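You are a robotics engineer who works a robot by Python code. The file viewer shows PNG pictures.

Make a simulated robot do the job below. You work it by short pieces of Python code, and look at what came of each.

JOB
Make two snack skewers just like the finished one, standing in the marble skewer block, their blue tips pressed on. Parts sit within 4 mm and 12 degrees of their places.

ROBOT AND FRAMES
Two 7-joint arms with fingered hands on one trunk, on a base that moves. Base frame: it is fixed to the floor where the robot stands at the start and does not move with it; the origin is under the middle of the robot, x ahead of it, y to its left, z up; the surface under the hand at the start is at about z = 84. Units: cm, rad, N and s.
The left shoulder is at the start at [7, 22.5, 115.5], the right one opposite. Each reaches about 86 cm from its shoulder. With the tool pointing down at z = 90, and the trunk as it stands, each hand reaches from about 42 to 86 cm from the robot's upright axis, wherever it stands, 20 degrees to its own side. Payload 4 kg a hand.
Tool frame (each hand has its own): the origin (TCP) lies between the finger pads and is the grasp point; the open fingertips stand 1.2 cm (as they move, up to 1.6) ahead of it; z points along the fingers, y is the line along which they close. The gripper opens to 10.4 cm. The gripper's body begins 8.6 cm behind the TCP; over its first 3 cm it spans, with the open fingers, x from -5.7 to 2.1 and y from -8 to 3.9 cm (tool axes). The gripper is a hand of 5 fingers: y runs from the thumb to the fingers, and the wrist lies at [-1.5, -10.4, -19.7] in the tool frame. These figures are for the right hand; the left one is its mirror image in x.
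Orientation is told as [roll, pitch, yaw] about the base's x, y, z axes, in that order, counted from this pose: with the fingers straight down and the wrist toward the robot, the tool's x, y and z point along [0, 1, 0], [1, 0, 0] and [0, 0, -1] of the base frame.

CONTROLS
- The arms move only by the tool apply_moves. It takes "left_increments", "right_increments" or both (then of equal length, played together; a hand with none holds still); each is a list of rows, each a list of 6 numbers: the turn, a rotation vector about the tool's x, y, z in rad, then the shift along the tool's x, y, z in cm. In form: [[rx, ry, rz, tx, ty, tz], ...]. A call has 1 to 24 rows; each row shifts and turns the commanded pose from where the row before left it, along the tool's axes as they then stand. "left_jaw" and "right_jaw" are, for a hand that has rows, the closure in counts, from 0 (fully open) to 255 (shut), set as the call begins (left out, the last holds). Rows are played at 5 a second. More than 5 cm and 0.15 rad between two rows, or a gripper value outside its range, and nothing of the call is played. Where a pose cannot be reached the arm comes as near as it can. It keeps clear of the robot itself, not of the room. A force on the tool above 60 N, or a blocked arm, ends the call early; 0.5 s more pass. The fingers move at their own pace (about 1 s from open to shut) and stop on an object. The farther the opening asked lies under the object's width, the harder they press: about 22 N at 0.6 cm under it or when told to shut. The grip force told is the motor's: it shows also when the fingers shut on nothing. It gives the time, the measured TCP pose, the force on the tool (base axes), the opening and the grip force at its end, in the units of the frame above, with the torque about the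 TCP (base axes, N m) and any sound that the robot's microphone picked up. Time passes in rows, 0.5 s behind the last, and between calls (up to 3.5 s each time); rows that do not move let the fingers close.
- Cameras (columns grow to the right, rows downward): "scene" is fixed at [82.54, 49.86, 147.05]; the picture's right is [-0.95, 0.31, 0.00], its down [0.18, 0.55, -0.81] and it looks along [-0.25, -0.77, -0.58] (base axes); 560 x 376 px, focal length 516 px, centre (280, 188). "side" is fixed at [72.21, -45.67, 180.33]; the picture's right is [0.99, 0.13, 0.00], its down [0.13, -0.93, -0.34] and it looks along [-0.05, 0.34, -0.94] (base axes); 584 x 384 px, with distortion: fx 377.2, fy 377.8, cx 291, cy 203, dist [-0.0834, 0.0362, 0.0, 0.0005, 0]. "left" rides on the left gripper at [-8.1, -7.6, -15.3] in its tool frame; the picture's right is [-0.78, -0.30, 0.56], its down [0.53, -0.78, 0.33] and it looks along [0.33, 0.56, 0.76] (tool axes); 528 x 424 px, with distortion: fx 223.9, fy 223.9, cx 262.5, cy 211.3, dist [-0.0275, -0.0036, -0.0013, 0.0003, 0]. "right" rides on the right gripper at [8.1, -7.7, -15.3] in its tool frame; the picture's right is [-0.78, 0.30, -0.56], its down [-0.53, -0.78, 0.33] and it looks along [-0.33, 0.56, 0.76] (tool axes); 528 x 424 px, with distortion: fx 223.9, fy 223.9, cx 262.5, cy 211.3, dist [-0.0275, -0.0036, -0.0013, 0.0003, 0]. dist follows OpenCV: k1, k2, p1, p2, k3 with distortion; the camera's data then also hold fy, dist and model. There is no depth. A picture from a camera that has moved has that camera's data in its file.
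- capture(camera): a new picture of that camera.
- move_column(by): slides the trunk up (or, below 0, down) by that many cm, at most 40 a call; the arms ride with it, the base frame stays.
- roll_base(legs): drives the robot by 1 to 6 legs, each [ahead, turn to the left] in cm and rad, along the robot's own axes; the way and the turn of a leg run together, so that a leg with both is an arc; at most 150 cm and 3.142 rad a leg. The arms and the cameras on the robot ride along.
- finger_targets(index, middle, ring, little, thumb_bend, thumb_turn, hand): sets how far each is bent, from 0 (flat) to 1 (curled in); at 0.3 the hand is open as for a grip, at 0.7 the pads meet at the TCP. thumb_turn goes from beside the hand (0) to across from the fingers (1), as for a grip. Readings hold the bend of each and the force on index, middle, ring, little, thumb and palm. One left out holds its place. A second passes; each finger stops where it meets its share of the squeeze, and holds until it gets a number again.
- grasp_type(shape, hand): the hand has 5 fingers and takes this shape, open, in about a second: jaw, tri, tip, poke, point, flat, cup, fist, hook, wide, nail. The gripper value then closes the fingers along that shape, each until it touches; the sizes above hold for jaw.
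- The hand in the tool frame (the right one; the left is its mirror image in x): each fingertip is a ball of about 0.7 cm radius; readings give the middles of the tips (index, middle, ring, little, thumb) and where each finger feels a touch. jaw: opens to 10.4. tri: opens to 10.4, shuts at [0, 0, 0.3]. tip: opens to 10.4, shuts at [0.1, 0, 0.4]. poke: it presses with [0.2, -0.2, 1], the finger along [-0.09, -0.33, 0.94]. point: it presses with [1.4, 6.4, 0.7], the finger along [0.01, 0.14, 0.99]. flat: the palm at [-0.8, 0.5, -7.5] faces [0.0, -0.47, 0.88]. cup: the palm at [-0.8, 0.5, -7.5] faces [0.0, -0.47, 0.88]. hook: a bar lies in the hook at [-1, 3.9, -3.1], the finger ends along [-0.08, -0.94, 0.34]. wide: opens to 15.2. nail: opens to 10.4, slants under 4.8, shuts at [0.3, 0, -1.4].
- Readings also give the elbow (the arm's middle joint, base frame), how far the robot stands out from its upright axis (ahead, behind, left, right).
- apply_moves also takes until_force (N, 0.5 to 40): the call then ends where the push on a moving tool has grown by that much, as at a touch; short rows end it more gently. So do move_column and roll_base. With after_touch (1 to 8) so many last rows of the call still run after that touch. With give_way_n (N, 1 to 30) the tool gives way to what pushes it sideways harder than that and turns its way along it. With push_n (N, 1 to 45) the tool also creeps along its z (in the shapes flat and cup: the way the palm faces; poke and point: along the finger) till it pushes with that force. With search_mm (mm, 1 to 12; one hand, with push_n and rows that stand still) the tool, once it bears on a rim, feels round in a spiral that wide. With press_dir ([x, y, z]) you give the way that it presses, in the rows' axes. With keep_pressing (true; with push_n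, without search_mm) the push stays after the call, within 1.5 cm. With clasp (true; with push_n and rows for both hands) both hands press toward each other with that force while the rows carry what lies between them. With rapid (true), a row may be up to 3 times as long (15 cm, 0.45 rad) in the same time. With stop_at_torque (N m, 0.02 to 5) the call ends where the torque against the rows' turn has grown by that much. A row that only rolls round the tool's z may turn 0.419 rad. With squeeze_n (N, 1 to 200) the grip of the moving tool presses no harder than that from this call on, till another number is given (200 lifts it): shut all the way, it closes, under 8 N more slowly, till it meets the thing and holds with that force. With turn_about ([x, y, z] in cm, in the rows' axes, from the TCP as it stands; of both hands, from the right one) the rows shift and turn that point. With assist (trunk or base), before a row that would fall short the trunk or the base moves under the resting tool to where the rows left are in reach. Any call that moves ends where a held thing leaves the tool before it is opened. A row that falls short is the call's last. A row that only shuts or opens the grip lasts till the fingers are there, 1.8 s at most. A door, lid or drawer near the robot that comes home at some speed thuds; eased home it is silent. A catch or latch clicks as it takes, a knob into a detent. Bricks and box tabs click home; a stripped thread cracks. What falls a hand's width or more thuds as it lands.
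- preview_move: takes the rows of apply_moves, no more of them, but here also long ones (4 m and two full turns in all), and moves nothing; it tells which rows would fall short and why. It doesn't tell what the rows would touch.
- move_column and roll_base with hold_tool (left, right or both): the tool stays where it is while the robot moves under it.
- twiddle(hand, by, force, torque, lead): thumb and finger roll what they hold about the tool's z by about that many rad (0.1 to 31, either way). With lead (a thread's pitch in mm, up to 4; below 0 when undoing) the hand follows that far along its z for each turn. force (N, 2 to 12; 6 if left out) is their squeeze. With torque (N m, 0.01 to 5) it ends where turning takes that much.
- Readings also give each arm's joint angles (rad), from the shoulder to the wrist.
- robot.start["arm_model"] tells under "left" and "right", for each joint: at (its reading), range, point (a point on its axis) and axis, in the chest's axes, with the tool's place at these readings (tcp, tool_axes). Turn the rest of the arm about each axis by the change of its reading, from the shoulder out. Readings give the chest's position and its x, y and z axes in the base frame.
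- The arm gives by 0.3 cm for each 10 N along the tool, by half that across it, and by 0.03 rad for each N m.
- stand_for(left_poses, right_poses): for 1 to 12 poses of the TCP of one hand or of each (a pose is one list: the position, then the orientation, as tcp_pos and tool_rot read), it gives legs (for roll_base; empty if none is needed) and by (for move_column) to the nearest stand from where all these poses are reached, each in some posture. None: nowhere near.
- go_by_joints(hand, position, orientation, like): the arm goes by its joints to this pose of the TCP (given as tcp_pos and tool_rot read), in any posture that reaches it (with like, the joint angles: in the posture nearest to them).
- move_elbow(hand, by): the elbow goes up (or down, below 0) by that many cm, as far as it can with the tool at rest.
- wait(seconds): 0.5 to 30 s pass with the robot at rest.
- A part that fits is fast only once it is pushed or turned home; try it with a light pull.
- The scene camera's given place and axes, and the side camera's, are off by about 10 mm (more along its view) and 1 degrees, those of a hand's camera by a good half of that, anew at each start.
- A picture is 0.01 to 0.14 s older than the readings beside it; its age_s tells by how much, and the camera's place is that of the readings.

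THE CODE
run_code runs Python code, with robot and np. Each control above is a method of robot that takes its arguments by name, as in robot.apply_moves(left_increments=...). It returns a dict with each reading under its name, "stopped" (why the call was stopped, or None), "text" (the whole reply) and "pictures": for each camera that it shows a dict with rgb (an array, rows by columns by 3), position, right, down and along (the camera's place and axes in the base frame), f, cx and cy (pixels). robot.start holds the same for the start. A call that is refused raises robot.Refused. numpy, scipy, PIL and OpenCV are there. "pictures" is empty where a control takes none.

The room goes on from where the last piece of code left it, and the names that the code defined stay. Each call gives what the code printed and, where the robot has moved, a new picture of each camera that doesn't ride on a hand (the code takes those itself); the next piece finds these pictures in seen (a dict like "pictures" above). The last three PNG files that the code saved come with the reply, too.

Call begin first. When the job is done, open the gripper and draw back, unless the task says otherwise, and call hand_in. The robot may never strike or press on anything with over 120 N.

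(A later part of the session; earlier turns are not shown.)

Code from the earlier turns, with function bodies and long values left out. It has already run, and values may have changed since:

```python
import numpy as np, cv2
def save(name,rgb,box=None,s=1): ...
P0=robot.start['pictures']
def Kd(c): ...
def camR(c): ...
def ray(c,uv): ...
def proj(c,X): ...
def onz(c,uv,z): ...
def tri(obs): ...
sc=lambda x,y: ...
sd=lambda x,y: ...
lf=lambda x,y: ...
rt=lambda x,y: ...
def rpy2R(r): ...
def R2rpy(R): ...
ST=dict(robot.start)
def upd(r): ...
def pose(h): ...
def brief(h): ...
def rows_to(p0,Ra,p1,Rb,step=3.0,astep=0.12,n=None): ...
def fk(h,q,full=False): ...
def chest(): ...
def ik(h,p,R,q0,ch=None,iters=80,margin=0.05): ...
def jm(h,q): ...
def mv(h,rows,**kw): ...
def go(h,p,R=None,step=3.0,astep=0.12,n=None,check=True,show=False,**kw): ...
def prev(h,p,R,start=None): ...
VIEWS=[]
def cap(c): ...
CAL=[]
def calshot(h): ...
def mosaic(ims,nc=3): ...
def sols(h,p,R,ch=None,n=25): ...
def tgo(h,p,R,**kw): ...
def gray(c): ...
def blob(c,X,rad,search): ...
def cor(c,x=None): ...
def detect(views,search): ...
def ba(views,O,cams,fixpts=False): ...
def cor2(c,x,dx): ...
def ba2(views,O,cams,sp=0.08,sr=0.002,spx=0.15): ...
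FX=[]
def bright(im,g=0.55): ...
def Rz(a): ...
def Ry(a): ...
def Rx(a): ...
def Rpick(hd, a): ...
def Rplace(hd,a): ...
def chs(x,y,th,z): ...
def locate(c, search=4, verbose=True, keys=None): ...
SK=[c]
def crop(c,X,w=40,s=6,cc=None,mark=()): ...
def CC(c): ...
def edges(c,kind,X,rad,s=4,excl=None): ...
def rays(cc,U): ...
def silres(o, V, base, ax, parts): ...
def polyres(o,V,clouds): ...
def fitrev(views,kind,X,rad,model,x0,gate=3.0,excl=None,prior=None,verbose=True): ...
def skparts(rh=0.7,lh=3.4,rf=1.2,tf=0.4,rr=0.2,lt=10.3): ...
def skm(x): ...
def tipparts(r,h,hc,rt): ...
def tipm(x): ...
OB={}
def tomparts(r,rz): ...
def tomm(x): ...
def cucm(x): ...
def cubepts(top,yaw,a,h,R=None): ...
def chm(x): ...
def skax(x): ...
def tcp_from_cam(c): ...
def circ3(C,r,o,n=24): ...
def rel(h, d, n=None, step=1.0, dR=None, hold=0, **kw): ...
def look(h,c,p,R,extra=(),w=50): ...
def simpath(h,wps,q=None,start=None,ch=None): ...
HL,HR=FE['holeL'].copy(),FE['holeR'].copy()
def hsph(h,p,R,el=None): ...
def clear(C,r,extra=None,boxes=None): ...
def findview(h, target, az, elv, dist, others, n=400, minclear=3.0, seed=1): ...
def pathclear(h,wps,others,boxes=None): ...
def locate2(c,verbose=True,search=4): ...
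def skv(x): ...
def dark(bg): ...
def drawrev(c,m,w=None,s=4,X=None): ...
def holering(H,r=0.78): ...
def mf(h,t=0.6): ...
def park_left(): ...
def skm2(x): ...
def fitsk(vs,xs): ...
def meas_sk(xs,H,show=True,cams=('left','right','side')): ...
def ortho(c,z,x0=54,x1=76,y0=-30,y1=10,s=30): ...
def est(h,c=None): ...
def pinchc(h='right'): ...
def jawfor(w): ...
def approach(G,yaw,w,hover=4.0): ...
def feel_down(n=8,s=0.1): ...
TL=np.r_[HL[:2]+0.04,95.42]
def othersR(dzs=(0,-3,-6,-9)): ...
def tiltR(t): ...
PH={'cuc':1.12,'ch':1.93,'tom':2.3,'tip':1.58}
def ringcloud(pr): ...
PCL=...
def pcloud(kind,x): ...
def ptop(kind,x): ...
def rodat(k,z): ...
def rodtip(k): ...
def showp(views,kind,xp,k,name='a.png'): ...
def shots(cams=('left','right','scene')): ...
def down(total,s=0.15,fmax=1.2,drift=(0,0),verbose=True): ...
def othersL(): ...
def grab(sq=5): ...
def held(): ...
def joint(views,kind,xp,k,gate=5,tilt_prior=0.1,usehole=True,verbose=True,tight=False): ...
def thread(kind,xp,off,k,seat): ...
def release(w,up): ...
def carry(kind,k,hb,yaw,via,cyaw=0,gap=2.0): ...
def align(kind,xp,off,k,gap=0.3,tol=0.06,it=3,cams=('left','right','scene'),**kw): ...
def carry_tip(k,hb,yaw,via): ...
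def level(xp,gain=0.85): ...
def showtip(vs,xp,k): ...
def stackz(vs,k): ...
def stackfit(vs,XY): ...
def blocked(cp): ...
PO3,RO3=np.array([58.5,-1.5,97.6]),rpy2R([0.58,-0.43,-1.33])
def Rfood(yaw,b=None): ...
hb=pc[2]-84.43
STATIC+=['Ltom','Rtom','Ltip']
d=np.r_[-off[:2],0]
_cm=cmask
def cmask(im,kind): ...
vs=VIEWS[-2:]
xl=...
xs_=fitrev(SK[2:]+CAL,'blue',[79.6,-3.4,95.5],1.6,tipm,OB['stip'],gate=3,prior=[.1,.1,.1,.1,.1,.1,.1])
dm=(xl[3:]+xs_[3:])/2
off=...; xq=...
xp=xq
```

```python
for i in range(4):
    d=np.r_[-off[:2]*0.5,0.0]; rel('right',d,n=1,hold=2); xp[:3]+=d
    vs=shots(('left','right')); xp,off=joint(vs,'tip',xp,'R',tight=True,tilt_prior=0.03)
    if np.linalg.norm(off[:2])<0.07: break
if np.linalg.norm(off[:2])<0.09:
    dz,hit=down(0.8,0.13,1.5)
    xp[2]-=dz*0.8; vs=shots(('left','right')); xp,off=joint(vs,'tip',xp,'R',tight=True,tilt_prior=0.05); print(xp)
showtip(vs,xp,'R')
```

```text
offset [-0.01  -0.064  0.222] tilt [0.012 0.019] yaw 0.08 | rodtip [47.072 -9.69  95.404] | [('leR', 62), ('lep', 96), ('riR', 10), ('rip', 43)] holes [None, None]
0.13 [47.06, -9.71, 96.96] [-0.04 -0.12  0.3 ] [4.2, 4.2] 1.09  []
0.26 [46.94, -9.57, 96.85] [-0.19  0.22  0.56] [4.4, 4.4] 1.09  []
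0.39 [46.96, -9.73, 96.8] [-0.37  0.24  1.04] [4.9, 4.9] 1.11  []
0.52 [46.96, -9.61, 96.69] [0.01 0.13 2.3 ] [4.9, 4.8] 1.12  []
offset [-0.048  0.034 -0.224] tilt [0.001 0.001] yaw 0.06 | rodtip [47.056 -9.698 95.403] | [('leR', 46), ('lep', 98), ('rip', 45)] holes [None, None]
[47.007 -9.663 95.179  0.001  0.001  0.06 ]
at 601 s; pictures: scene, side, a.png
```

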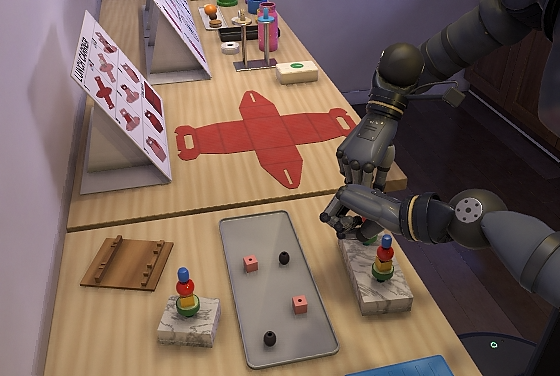

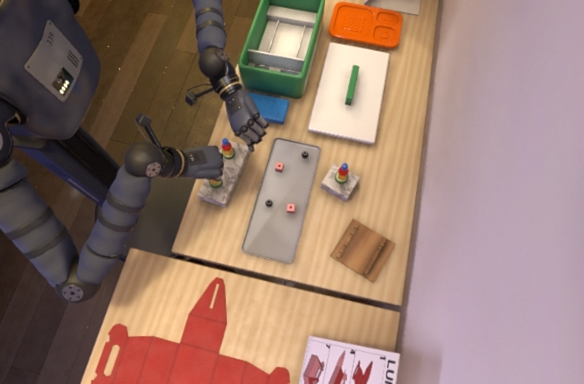

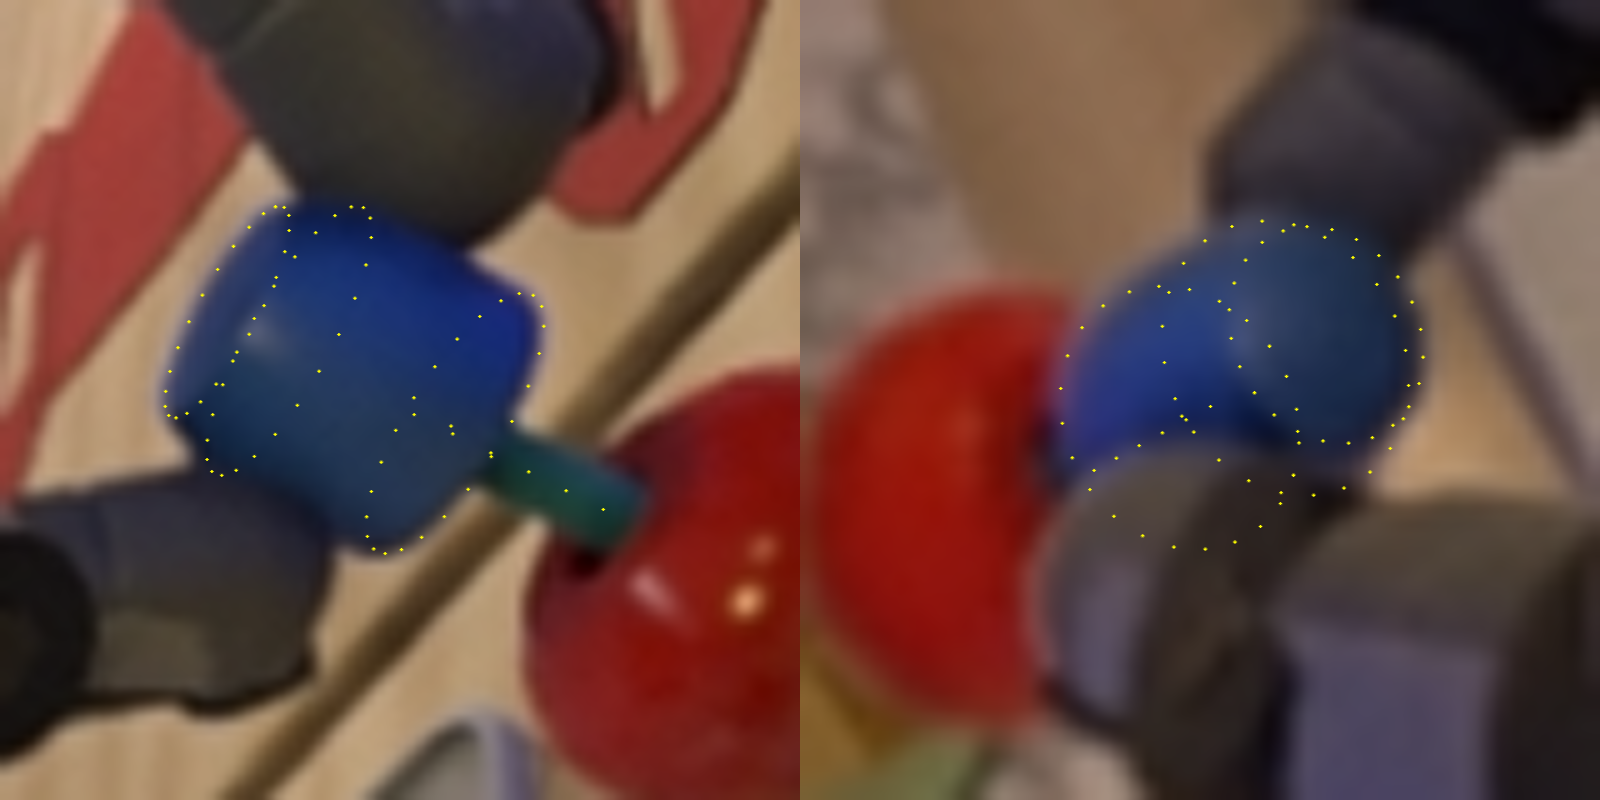

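```python
r=mv('right',[[0]*6]*3,right_jaw=255,squeeze_n=10); print(brief('right'),r.get('right_mean force'))
dz=0; snap=False
for i in range(10):
    r=rel('right',[0,0,-0.13],n=1,hold=4); dz+=0.13; F=np.array(r['right_mean force']); hd=[l for l in r['text'].split('\n') if 'heard' in l]
    print(round(dz,2),ST['right_tcp_pos'],F,[ST['right_finger forces'][j] for j in(0,4)],hd)
    if hd: snap=True; break
    if F[2]>10 or np.linalg.norm(F[:2])>2.5: break
xp[2]-=dz*0.6; vs=shots(('left','right')); xp,off=joint(vs,'tip',xp,'R',tight=True,tilt_prior=0.05); print(snap,xp); showtip(vs,xp,'R')
```

```text
t=601.8 right p=[46.97 -9.61 96.65] rot=[ 0.088 -0.003  0.551] F=[-0.4, -1.1, 1.2] T=[0.01, 0.02, -0.01] open=1.22 ff=9.6 fs=[9.6, 0.1, 0.0, 0.0, 9.6, 0.0] stop=None [-0.14, 0.19, 2.15]
0.13 [47.15, -9.6, 96.4] [-0.18 -0.12  2.58] [9.6, 9.7] []
0.26 [47.1, -9.7, 96.54] [-0.04 -0.07  3.7 ] [9.9, 10.0] []
0.39 [47.1, -9.69, 96.49] [-0.07  0.02  4.08] [9.8, 10.1] []
0.52 [47.11, -9.51, 96.28] [0.2  0.22 5.33] [9.9, 9.8] []
0.65 [47.1, -9.57, 96.23] [ 0.11 -0.01  5.95] [9.6, 9.6] []
0.78 [46.96, -9.62, 95.99] [-0.23  0.09  5.06] [9.8, 9.5] []
0.91 [46.99, -9.55, 95.84] [-0.01 -0.12  4.88] [9.6, 9.6] ['heard: snap']
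offset [-0.06   0.11  -0.696] tilt [-0.001  0.029] yaw -0.0 | rodtip [47.048 -9.697 95.399] | [('leR', 29), ('lep', 90), ('rip', 44)] holes [None, None]
True [46.987 -9.584 94.703 -0.001  0.029 -0.001]
at 610 s; pictures: scene, side, a.png
```

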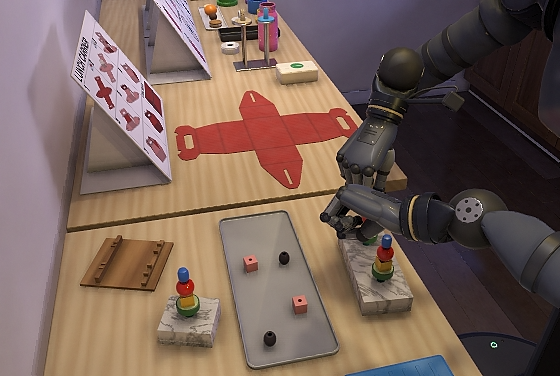

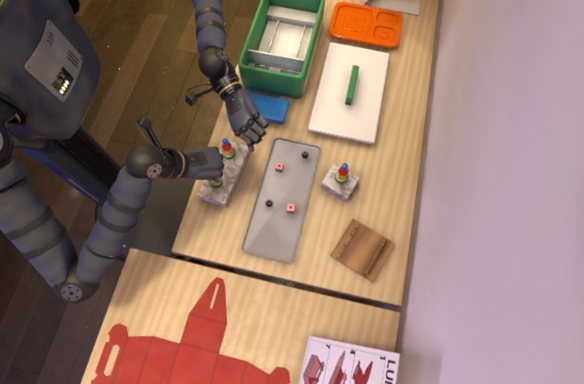

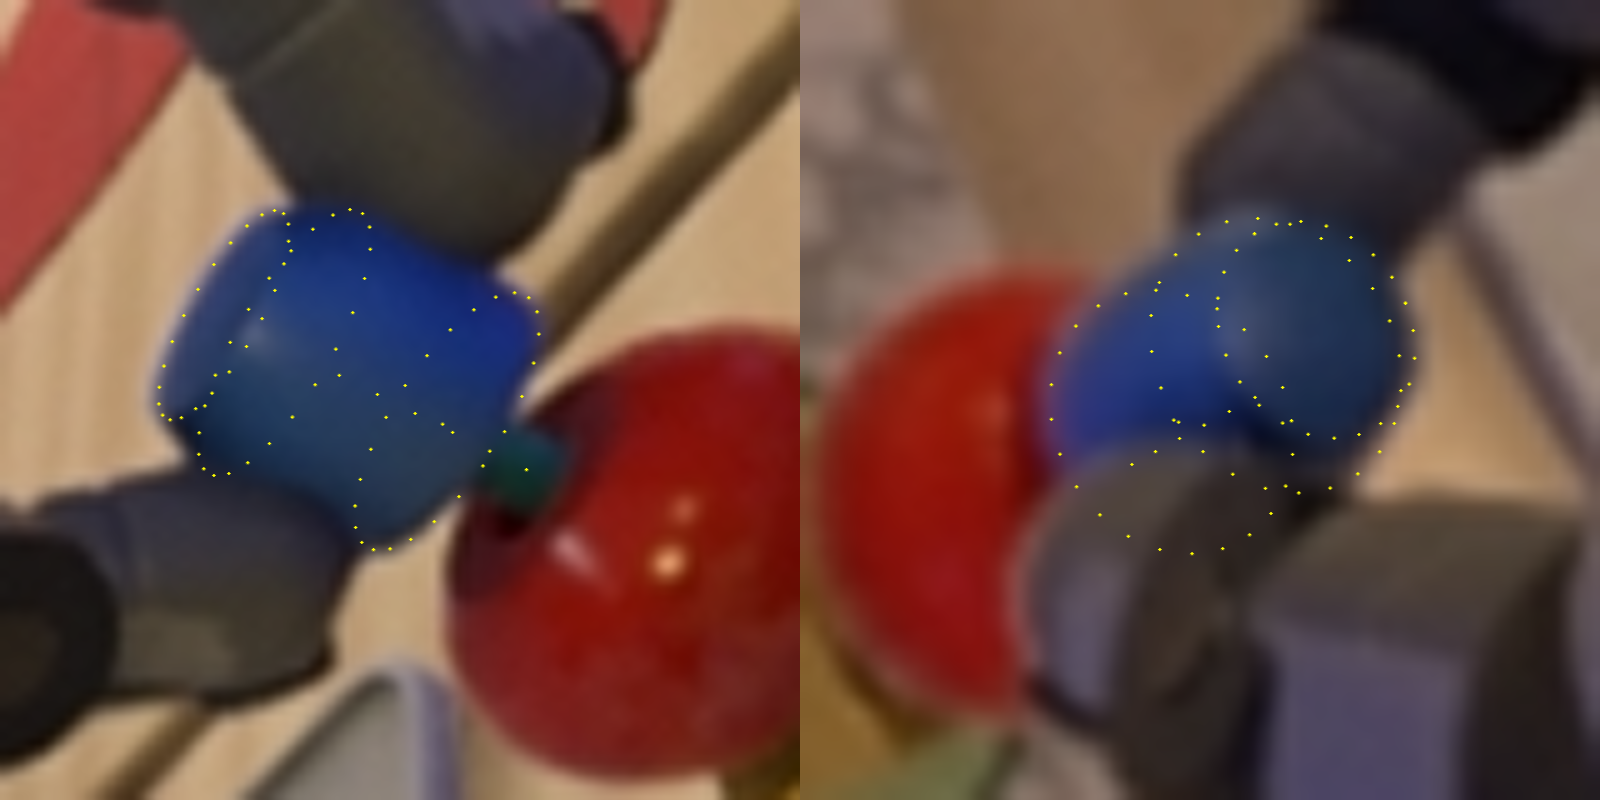

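```python
dz,hit=down(0.2,0.1,6.8)
cl=cap('left'); locate2(cl,False); T_=rodtip('R')
i1=crop(cl,np.r_[T_[:2],92.5],80,5)
def ztt(cl):
    xt=fitrev([cl],'blue',np.r_[T_[:2],95.6],1.6,lambda x:[pcloud('tip',np.r_[x,0,0,0])],np.r_[T_[:2],94.7],gate=6,prior=[.1,.02,1],verbose=False)
    xm=fitrev([cl],'red',np.r_[T_[:2],92.9],1.6,lambda x:[pcloud('tom',np.r_[x,0,0,0])],np.r_[T_[:2],91.8],gate=6,prior=[.1,.02,1],verbose=False)
    print('tip',xt,'tomato',xm,'diff',xt[2]-xm[2])
ztt(cl)
r=rel('right',[0,0,0.35],n=3,hold=4); print(r['right_mean force'])
r=rel('right',[0,0,0.35],n=3,hold=4); print(r['right_mean force'])
cl2=cap('left'); locate2(cl2,False); ztt(cl2); save('a.png',np.hstack([i1,crop(cl2,np.r_[T_[:2],92.5],80,5)]))
dz,hit=down(0.7,0.1,0.8)
release(3.0,4.5)
```

```text
0.1 [46.87, -9.55, 95.66] [0.15 0.06 5.19] [9.7, 9.5] 1.13  []
0.2 [46.98, -9.56, 95.69] [-0.39 -0.13  6.27] [9.5, 9.5] 1.13  []
tip [47.047 -9.693 94.503] tomato [46.965 -9.291 91.96 ] diff 2.5431094397121825
[0.11, 0.13, 0.84]
[-0.21, 0.01, -0.26]
tip [47.098 -9.703 94.782] tomato [47.061 -9.345 92.201] diff 2.58101202338851
0.1 [46.97, -9.62, 95.98] [-0.06  0.17 -0.3 ] [9.4, 9.1] 1.14  []
0.2 [46.94, -9.68, 95.84] [-0.19  0.24 -0.59] [9.4, 9.2] 1.14  []
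0.3 [46.94, -9.66, 95.83] [-0.27  0.05 -0.12] [9.4, 9.0] 1.14  []
0.4 [46.94, -9.66, 95.79] [ 0.11 -0.18  1.49] [9.4, 9.3] 1.14  []
t=624.0 right p=[ 47.01  -9.47 100.39] rot=[ 0.087 -0.006  0.553] F=[0.3, -0.4, -0.4] T=[-0.01, -0.02, 0.02] open=3.14 ff=0.0 fs=[0.0, 0.0, 0.1, 0.0, 0.1, 0.0] stop=None
at 624 s; pictures: scene, side, a.png
```

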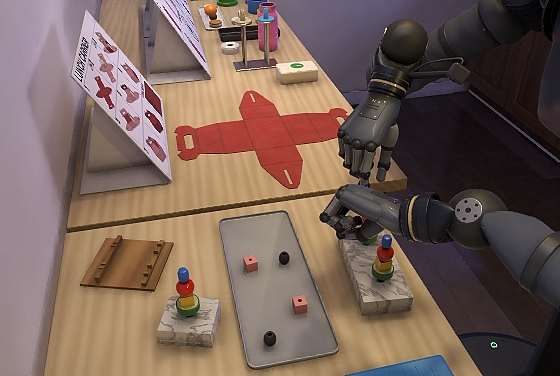

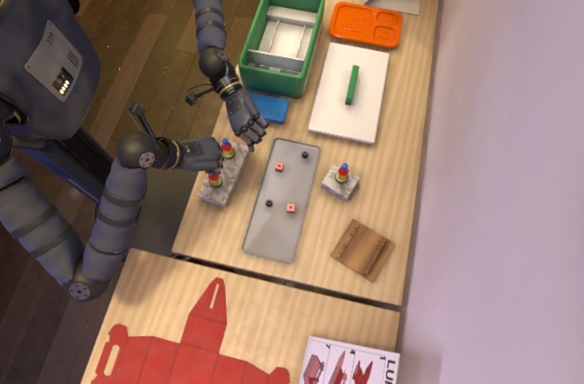

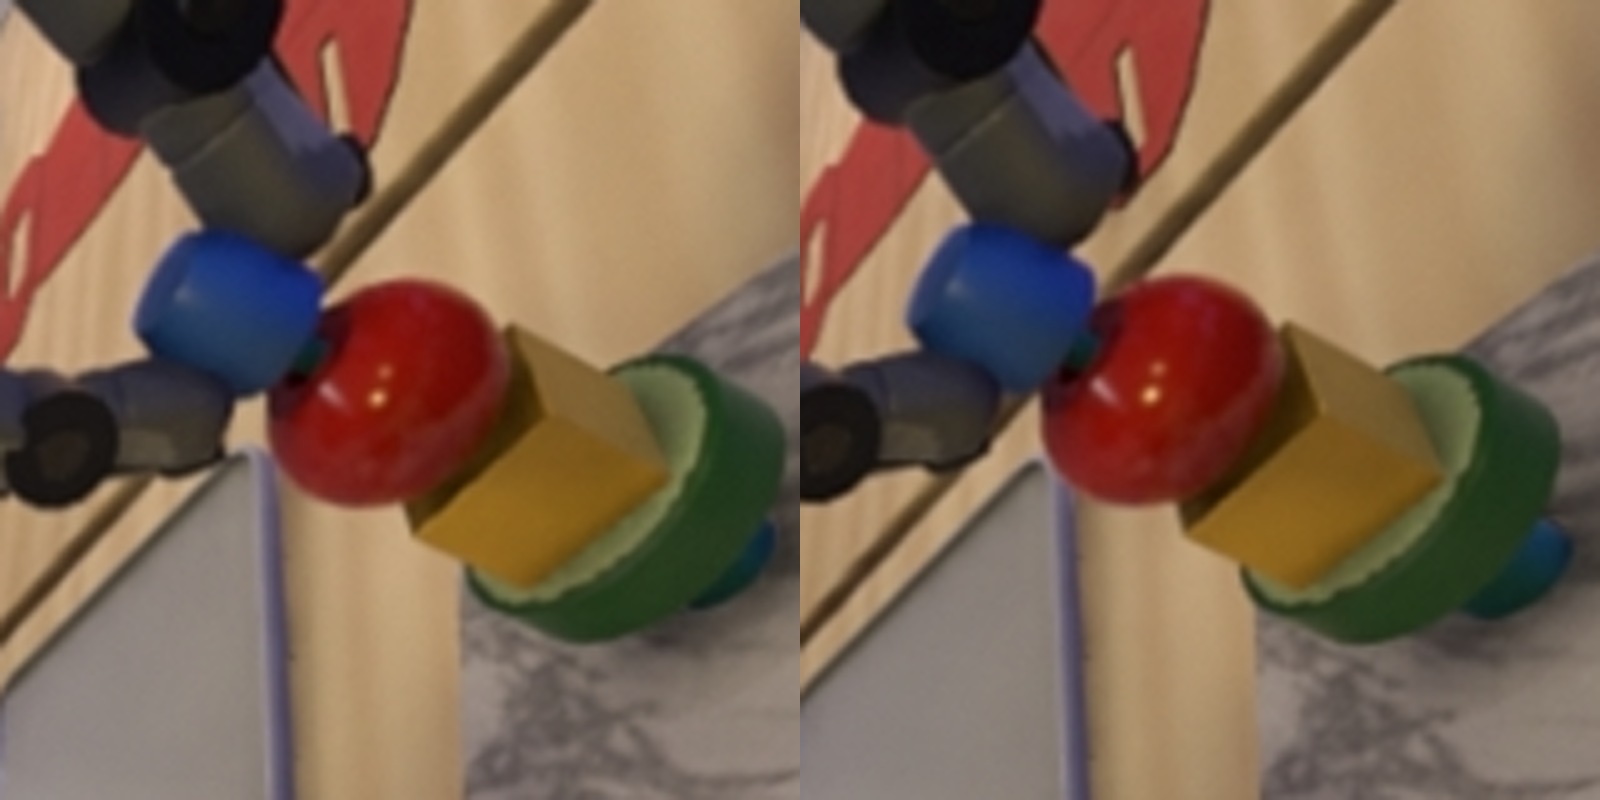

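```python
STATIC=['stip','stom']
FV=[]
def fv(h):
    c=cap(h); locate2(c,False); FV.append(c); return c
tgo('right',[52,-20,104],Rfood(0.6)); mv('right',[[0]*6]*2); fv('right'); fv('left')
tgo('left',[60,4,103],RO3,step=1.5); fv('left')
tgo('left',[56,14,108],rpy2R([0.2,-0.4,-1.0])); fv('left')
tgo('left',[48,20,116],rpy2R([0,-0.2,-0.7])); fv('left')
tgo('right',[54,-20,101],rpy2R([0.0,-0.6,0.9])); fv('right')
tgo('right',[50,-26,104],rpy2R([0.0,-0.6,1.1])); fv('right')
tgo('right',[50,-36,112],rpy2R([0,0,0.5]))
FV+=[cap('scene'),cap('side')]
print('left skewer (hole',HL,')'); stackfit(FV,HL[:2])
print('right skewer (hole',HR,')'); stackfit(FV,HR[:2])
print('sample'); stackfit(CAL+SK+FX,np.array([79.6,-3.42]))
save('a.png',FV[-2]['rgb'],(140,200,430,376),5)
save('b.png',np.hstack([crop(FV[2],[47.8,-5,92],130,3),crop(FV[5],[47.8,-5,92],130,3)]))
```

```text
left skewer (hole [48.679 -0.781 87.079] )
 tip [48.662 -0.797 94.548  0.002  0.011] 
 tomato [48.611 -0.791 91.74 ] 
 cheese [48.608 -0.873 89.676 -0.052] 
 cucumber [48.579 -0.797 88.493]
right skewer (hole [46.998 -9.629 87.102] )
 tip [47.01  -9.564 94.542  0.006 -0.029] 
 tomato [47.063 -9.555 91.778] 
 cheese [46.994 -9.517 89.679 -0.068] 
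 cucumber [46.953 -9.591 88.482]
sample
 tip [79.614 -3.405 94.638 -0.034 -0.005] 
 tomato [79.616 -3.409 91.739] 
 cheese [79.64  -3.403 89.696 -0.092] 
 cucumber [79.597 -3.423 88.534]
at 635 s; pictures: scene, side, a.png, b.png
```

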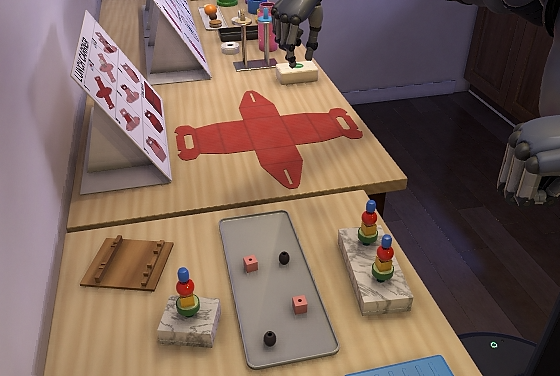

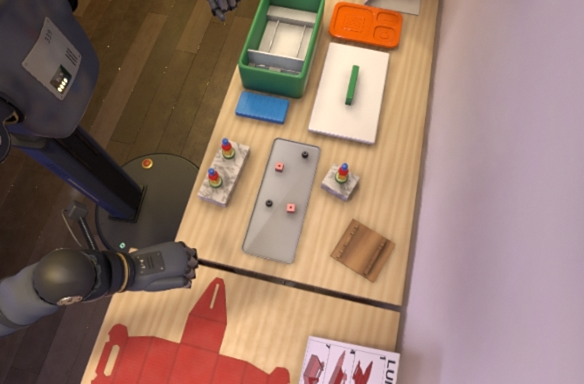

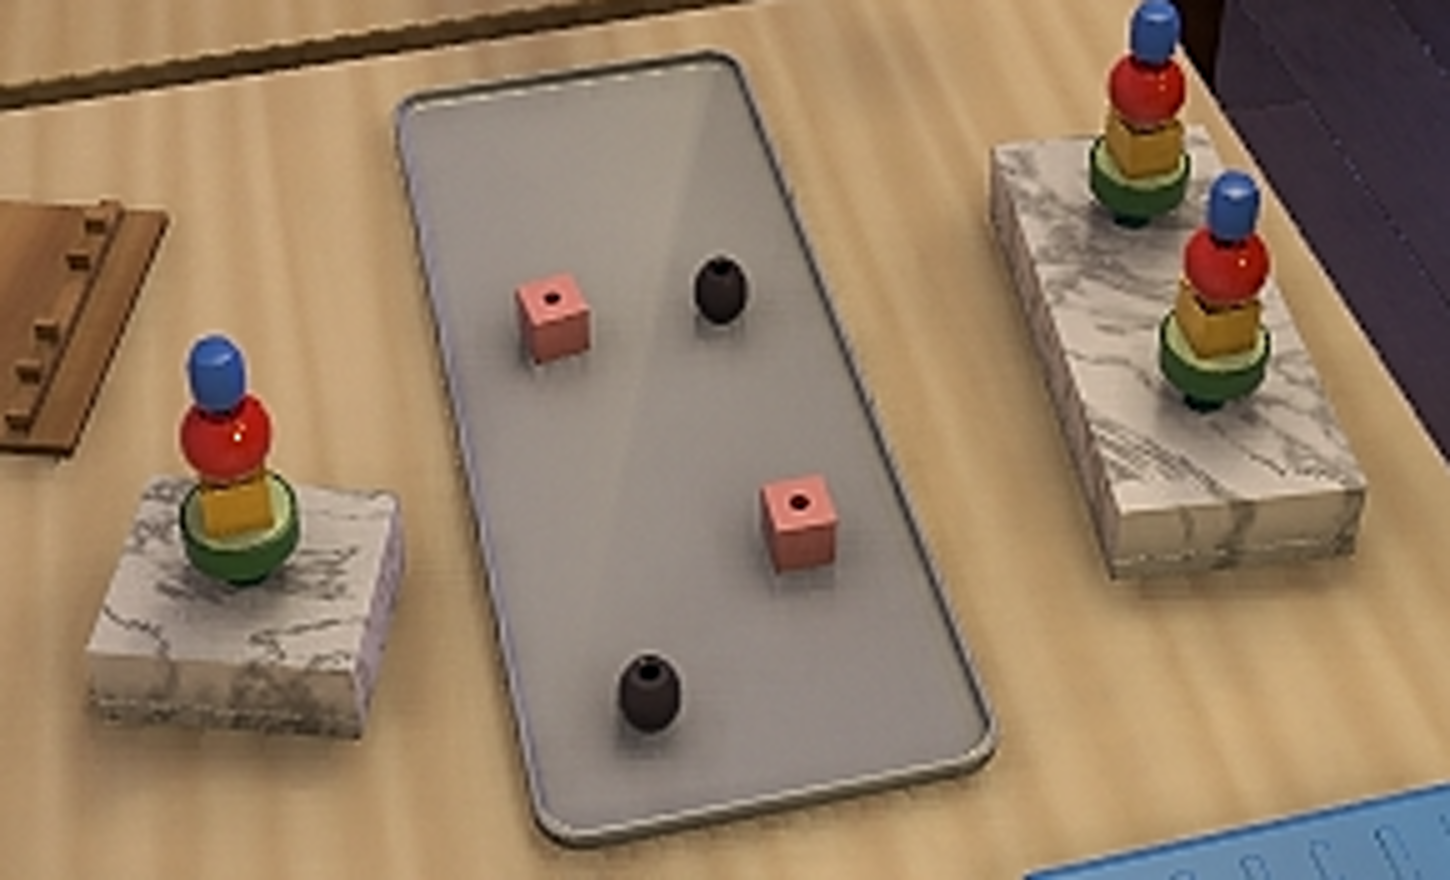

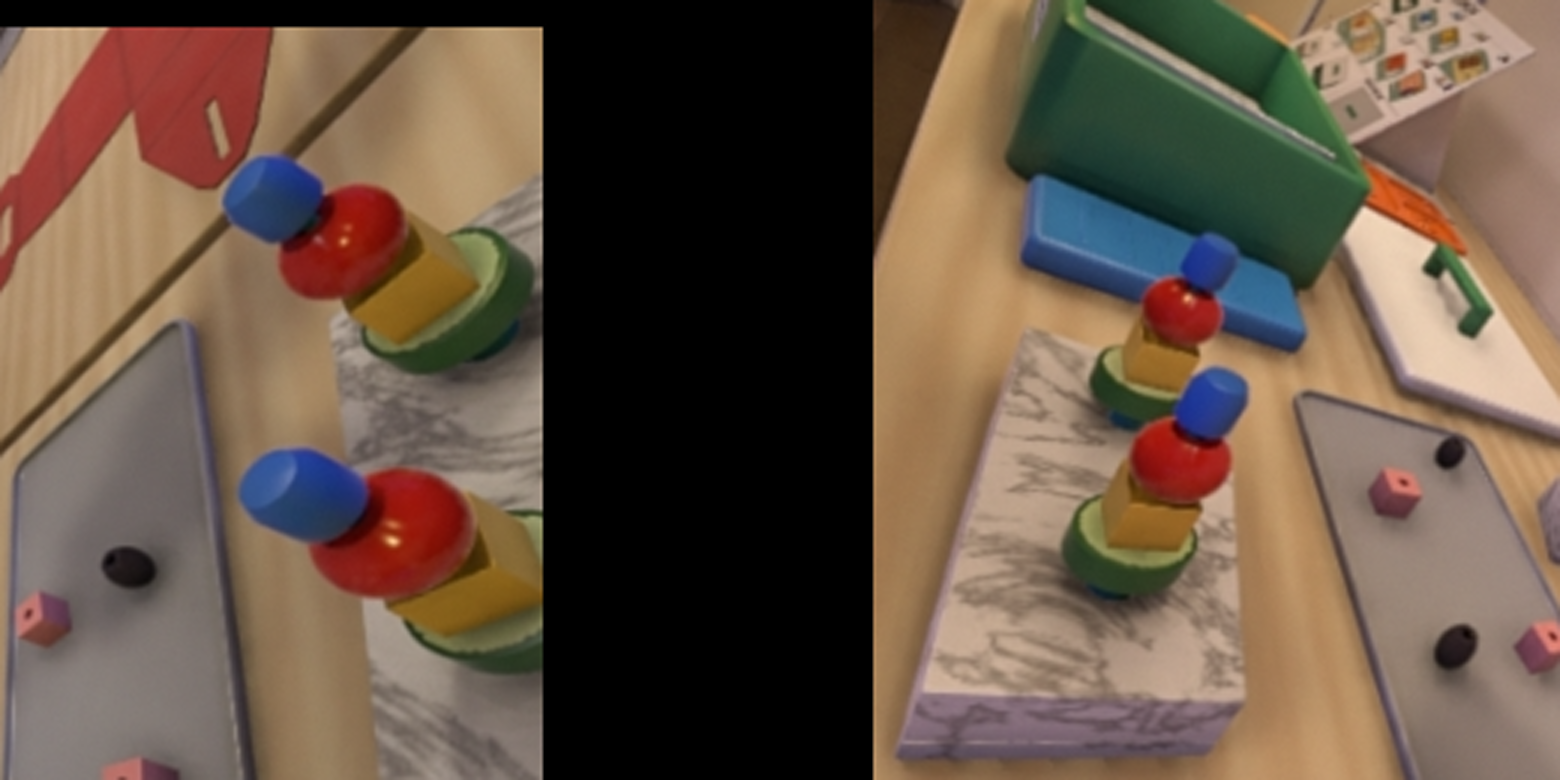

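```python
upd(robot.grasp_type(shape='jaw',hand='right')); upd(robot.grasp_type(shape='jaw',hand='left'))
r=upd(robot.apply_moves(left_increments=[[0.]*6]*2,right_increments=[[0.]*6]*2,left_jaw=0,right_jaw=0))
r=upd(robot.wait(seconds=3)); print(brief('left')); print(brief('right'))
cs=cap('scene'); cd=cap('side')
def df(a,b): return np.clip(np.abs(cv2.GaussianBlur(a,(0,0),0.8).astype(int)-cv2.GaussianBlur(b,(0,0),0.8).astype(int))*3,0,255).astype(np.uint8)
save('a.png',np.hstack([df(cs['rgb'],P0['scene']['rgb']),df(cd['rgb'],P0['side']['rgb'])[:376]]),None,1.4)
```

```text
t=640.6 left p=[ 47.96  19.98 116.12] rot=[ 0.003 -0.198 -0.7  ] F=[-0.4, 0.2, 0.9] T=[0.0, 0.03, 0.03] open=9.72 ff=0.0 fs=[0.1, 0.0, 0.0, 0.0, 0.1, 0.0] stop=None
t=640.6 right p=[ 49.98 -36.09 111.92] rot=[0.003 0.003 0.502] F=[-0.6, 0.2, 1.4] T=[0.01, -0.01, -0.01] open=9.9 ff=0.0 fs=[0.1, 0.1, 0.1, 0.1, 0.0, 0.1] stop=None
at 641 s; pictures: scene, side, a.png
```

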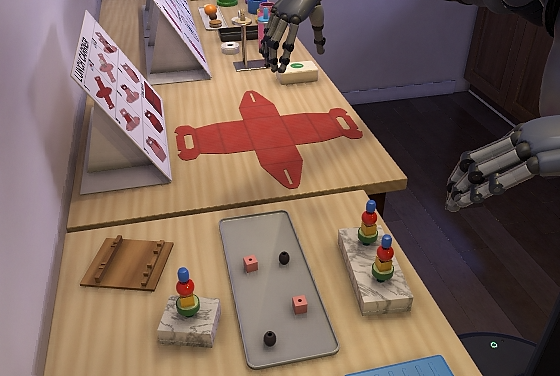

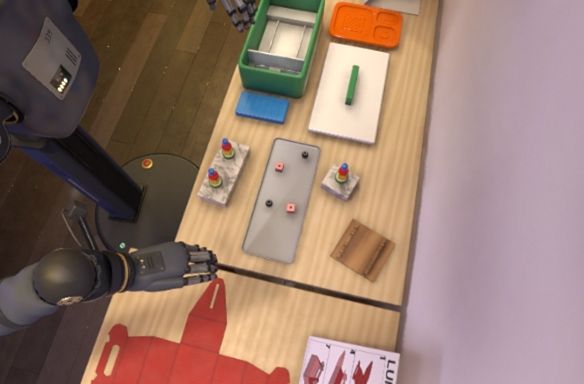

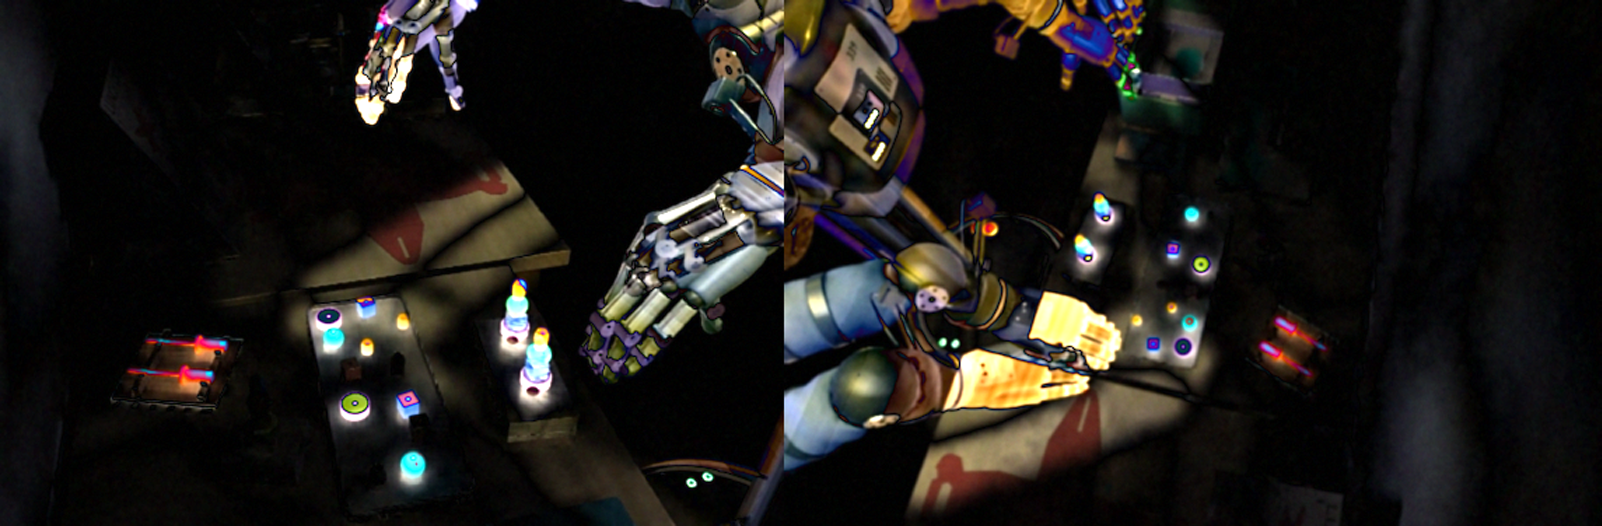

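Request:
hand_in()

```text
Handed in.
```

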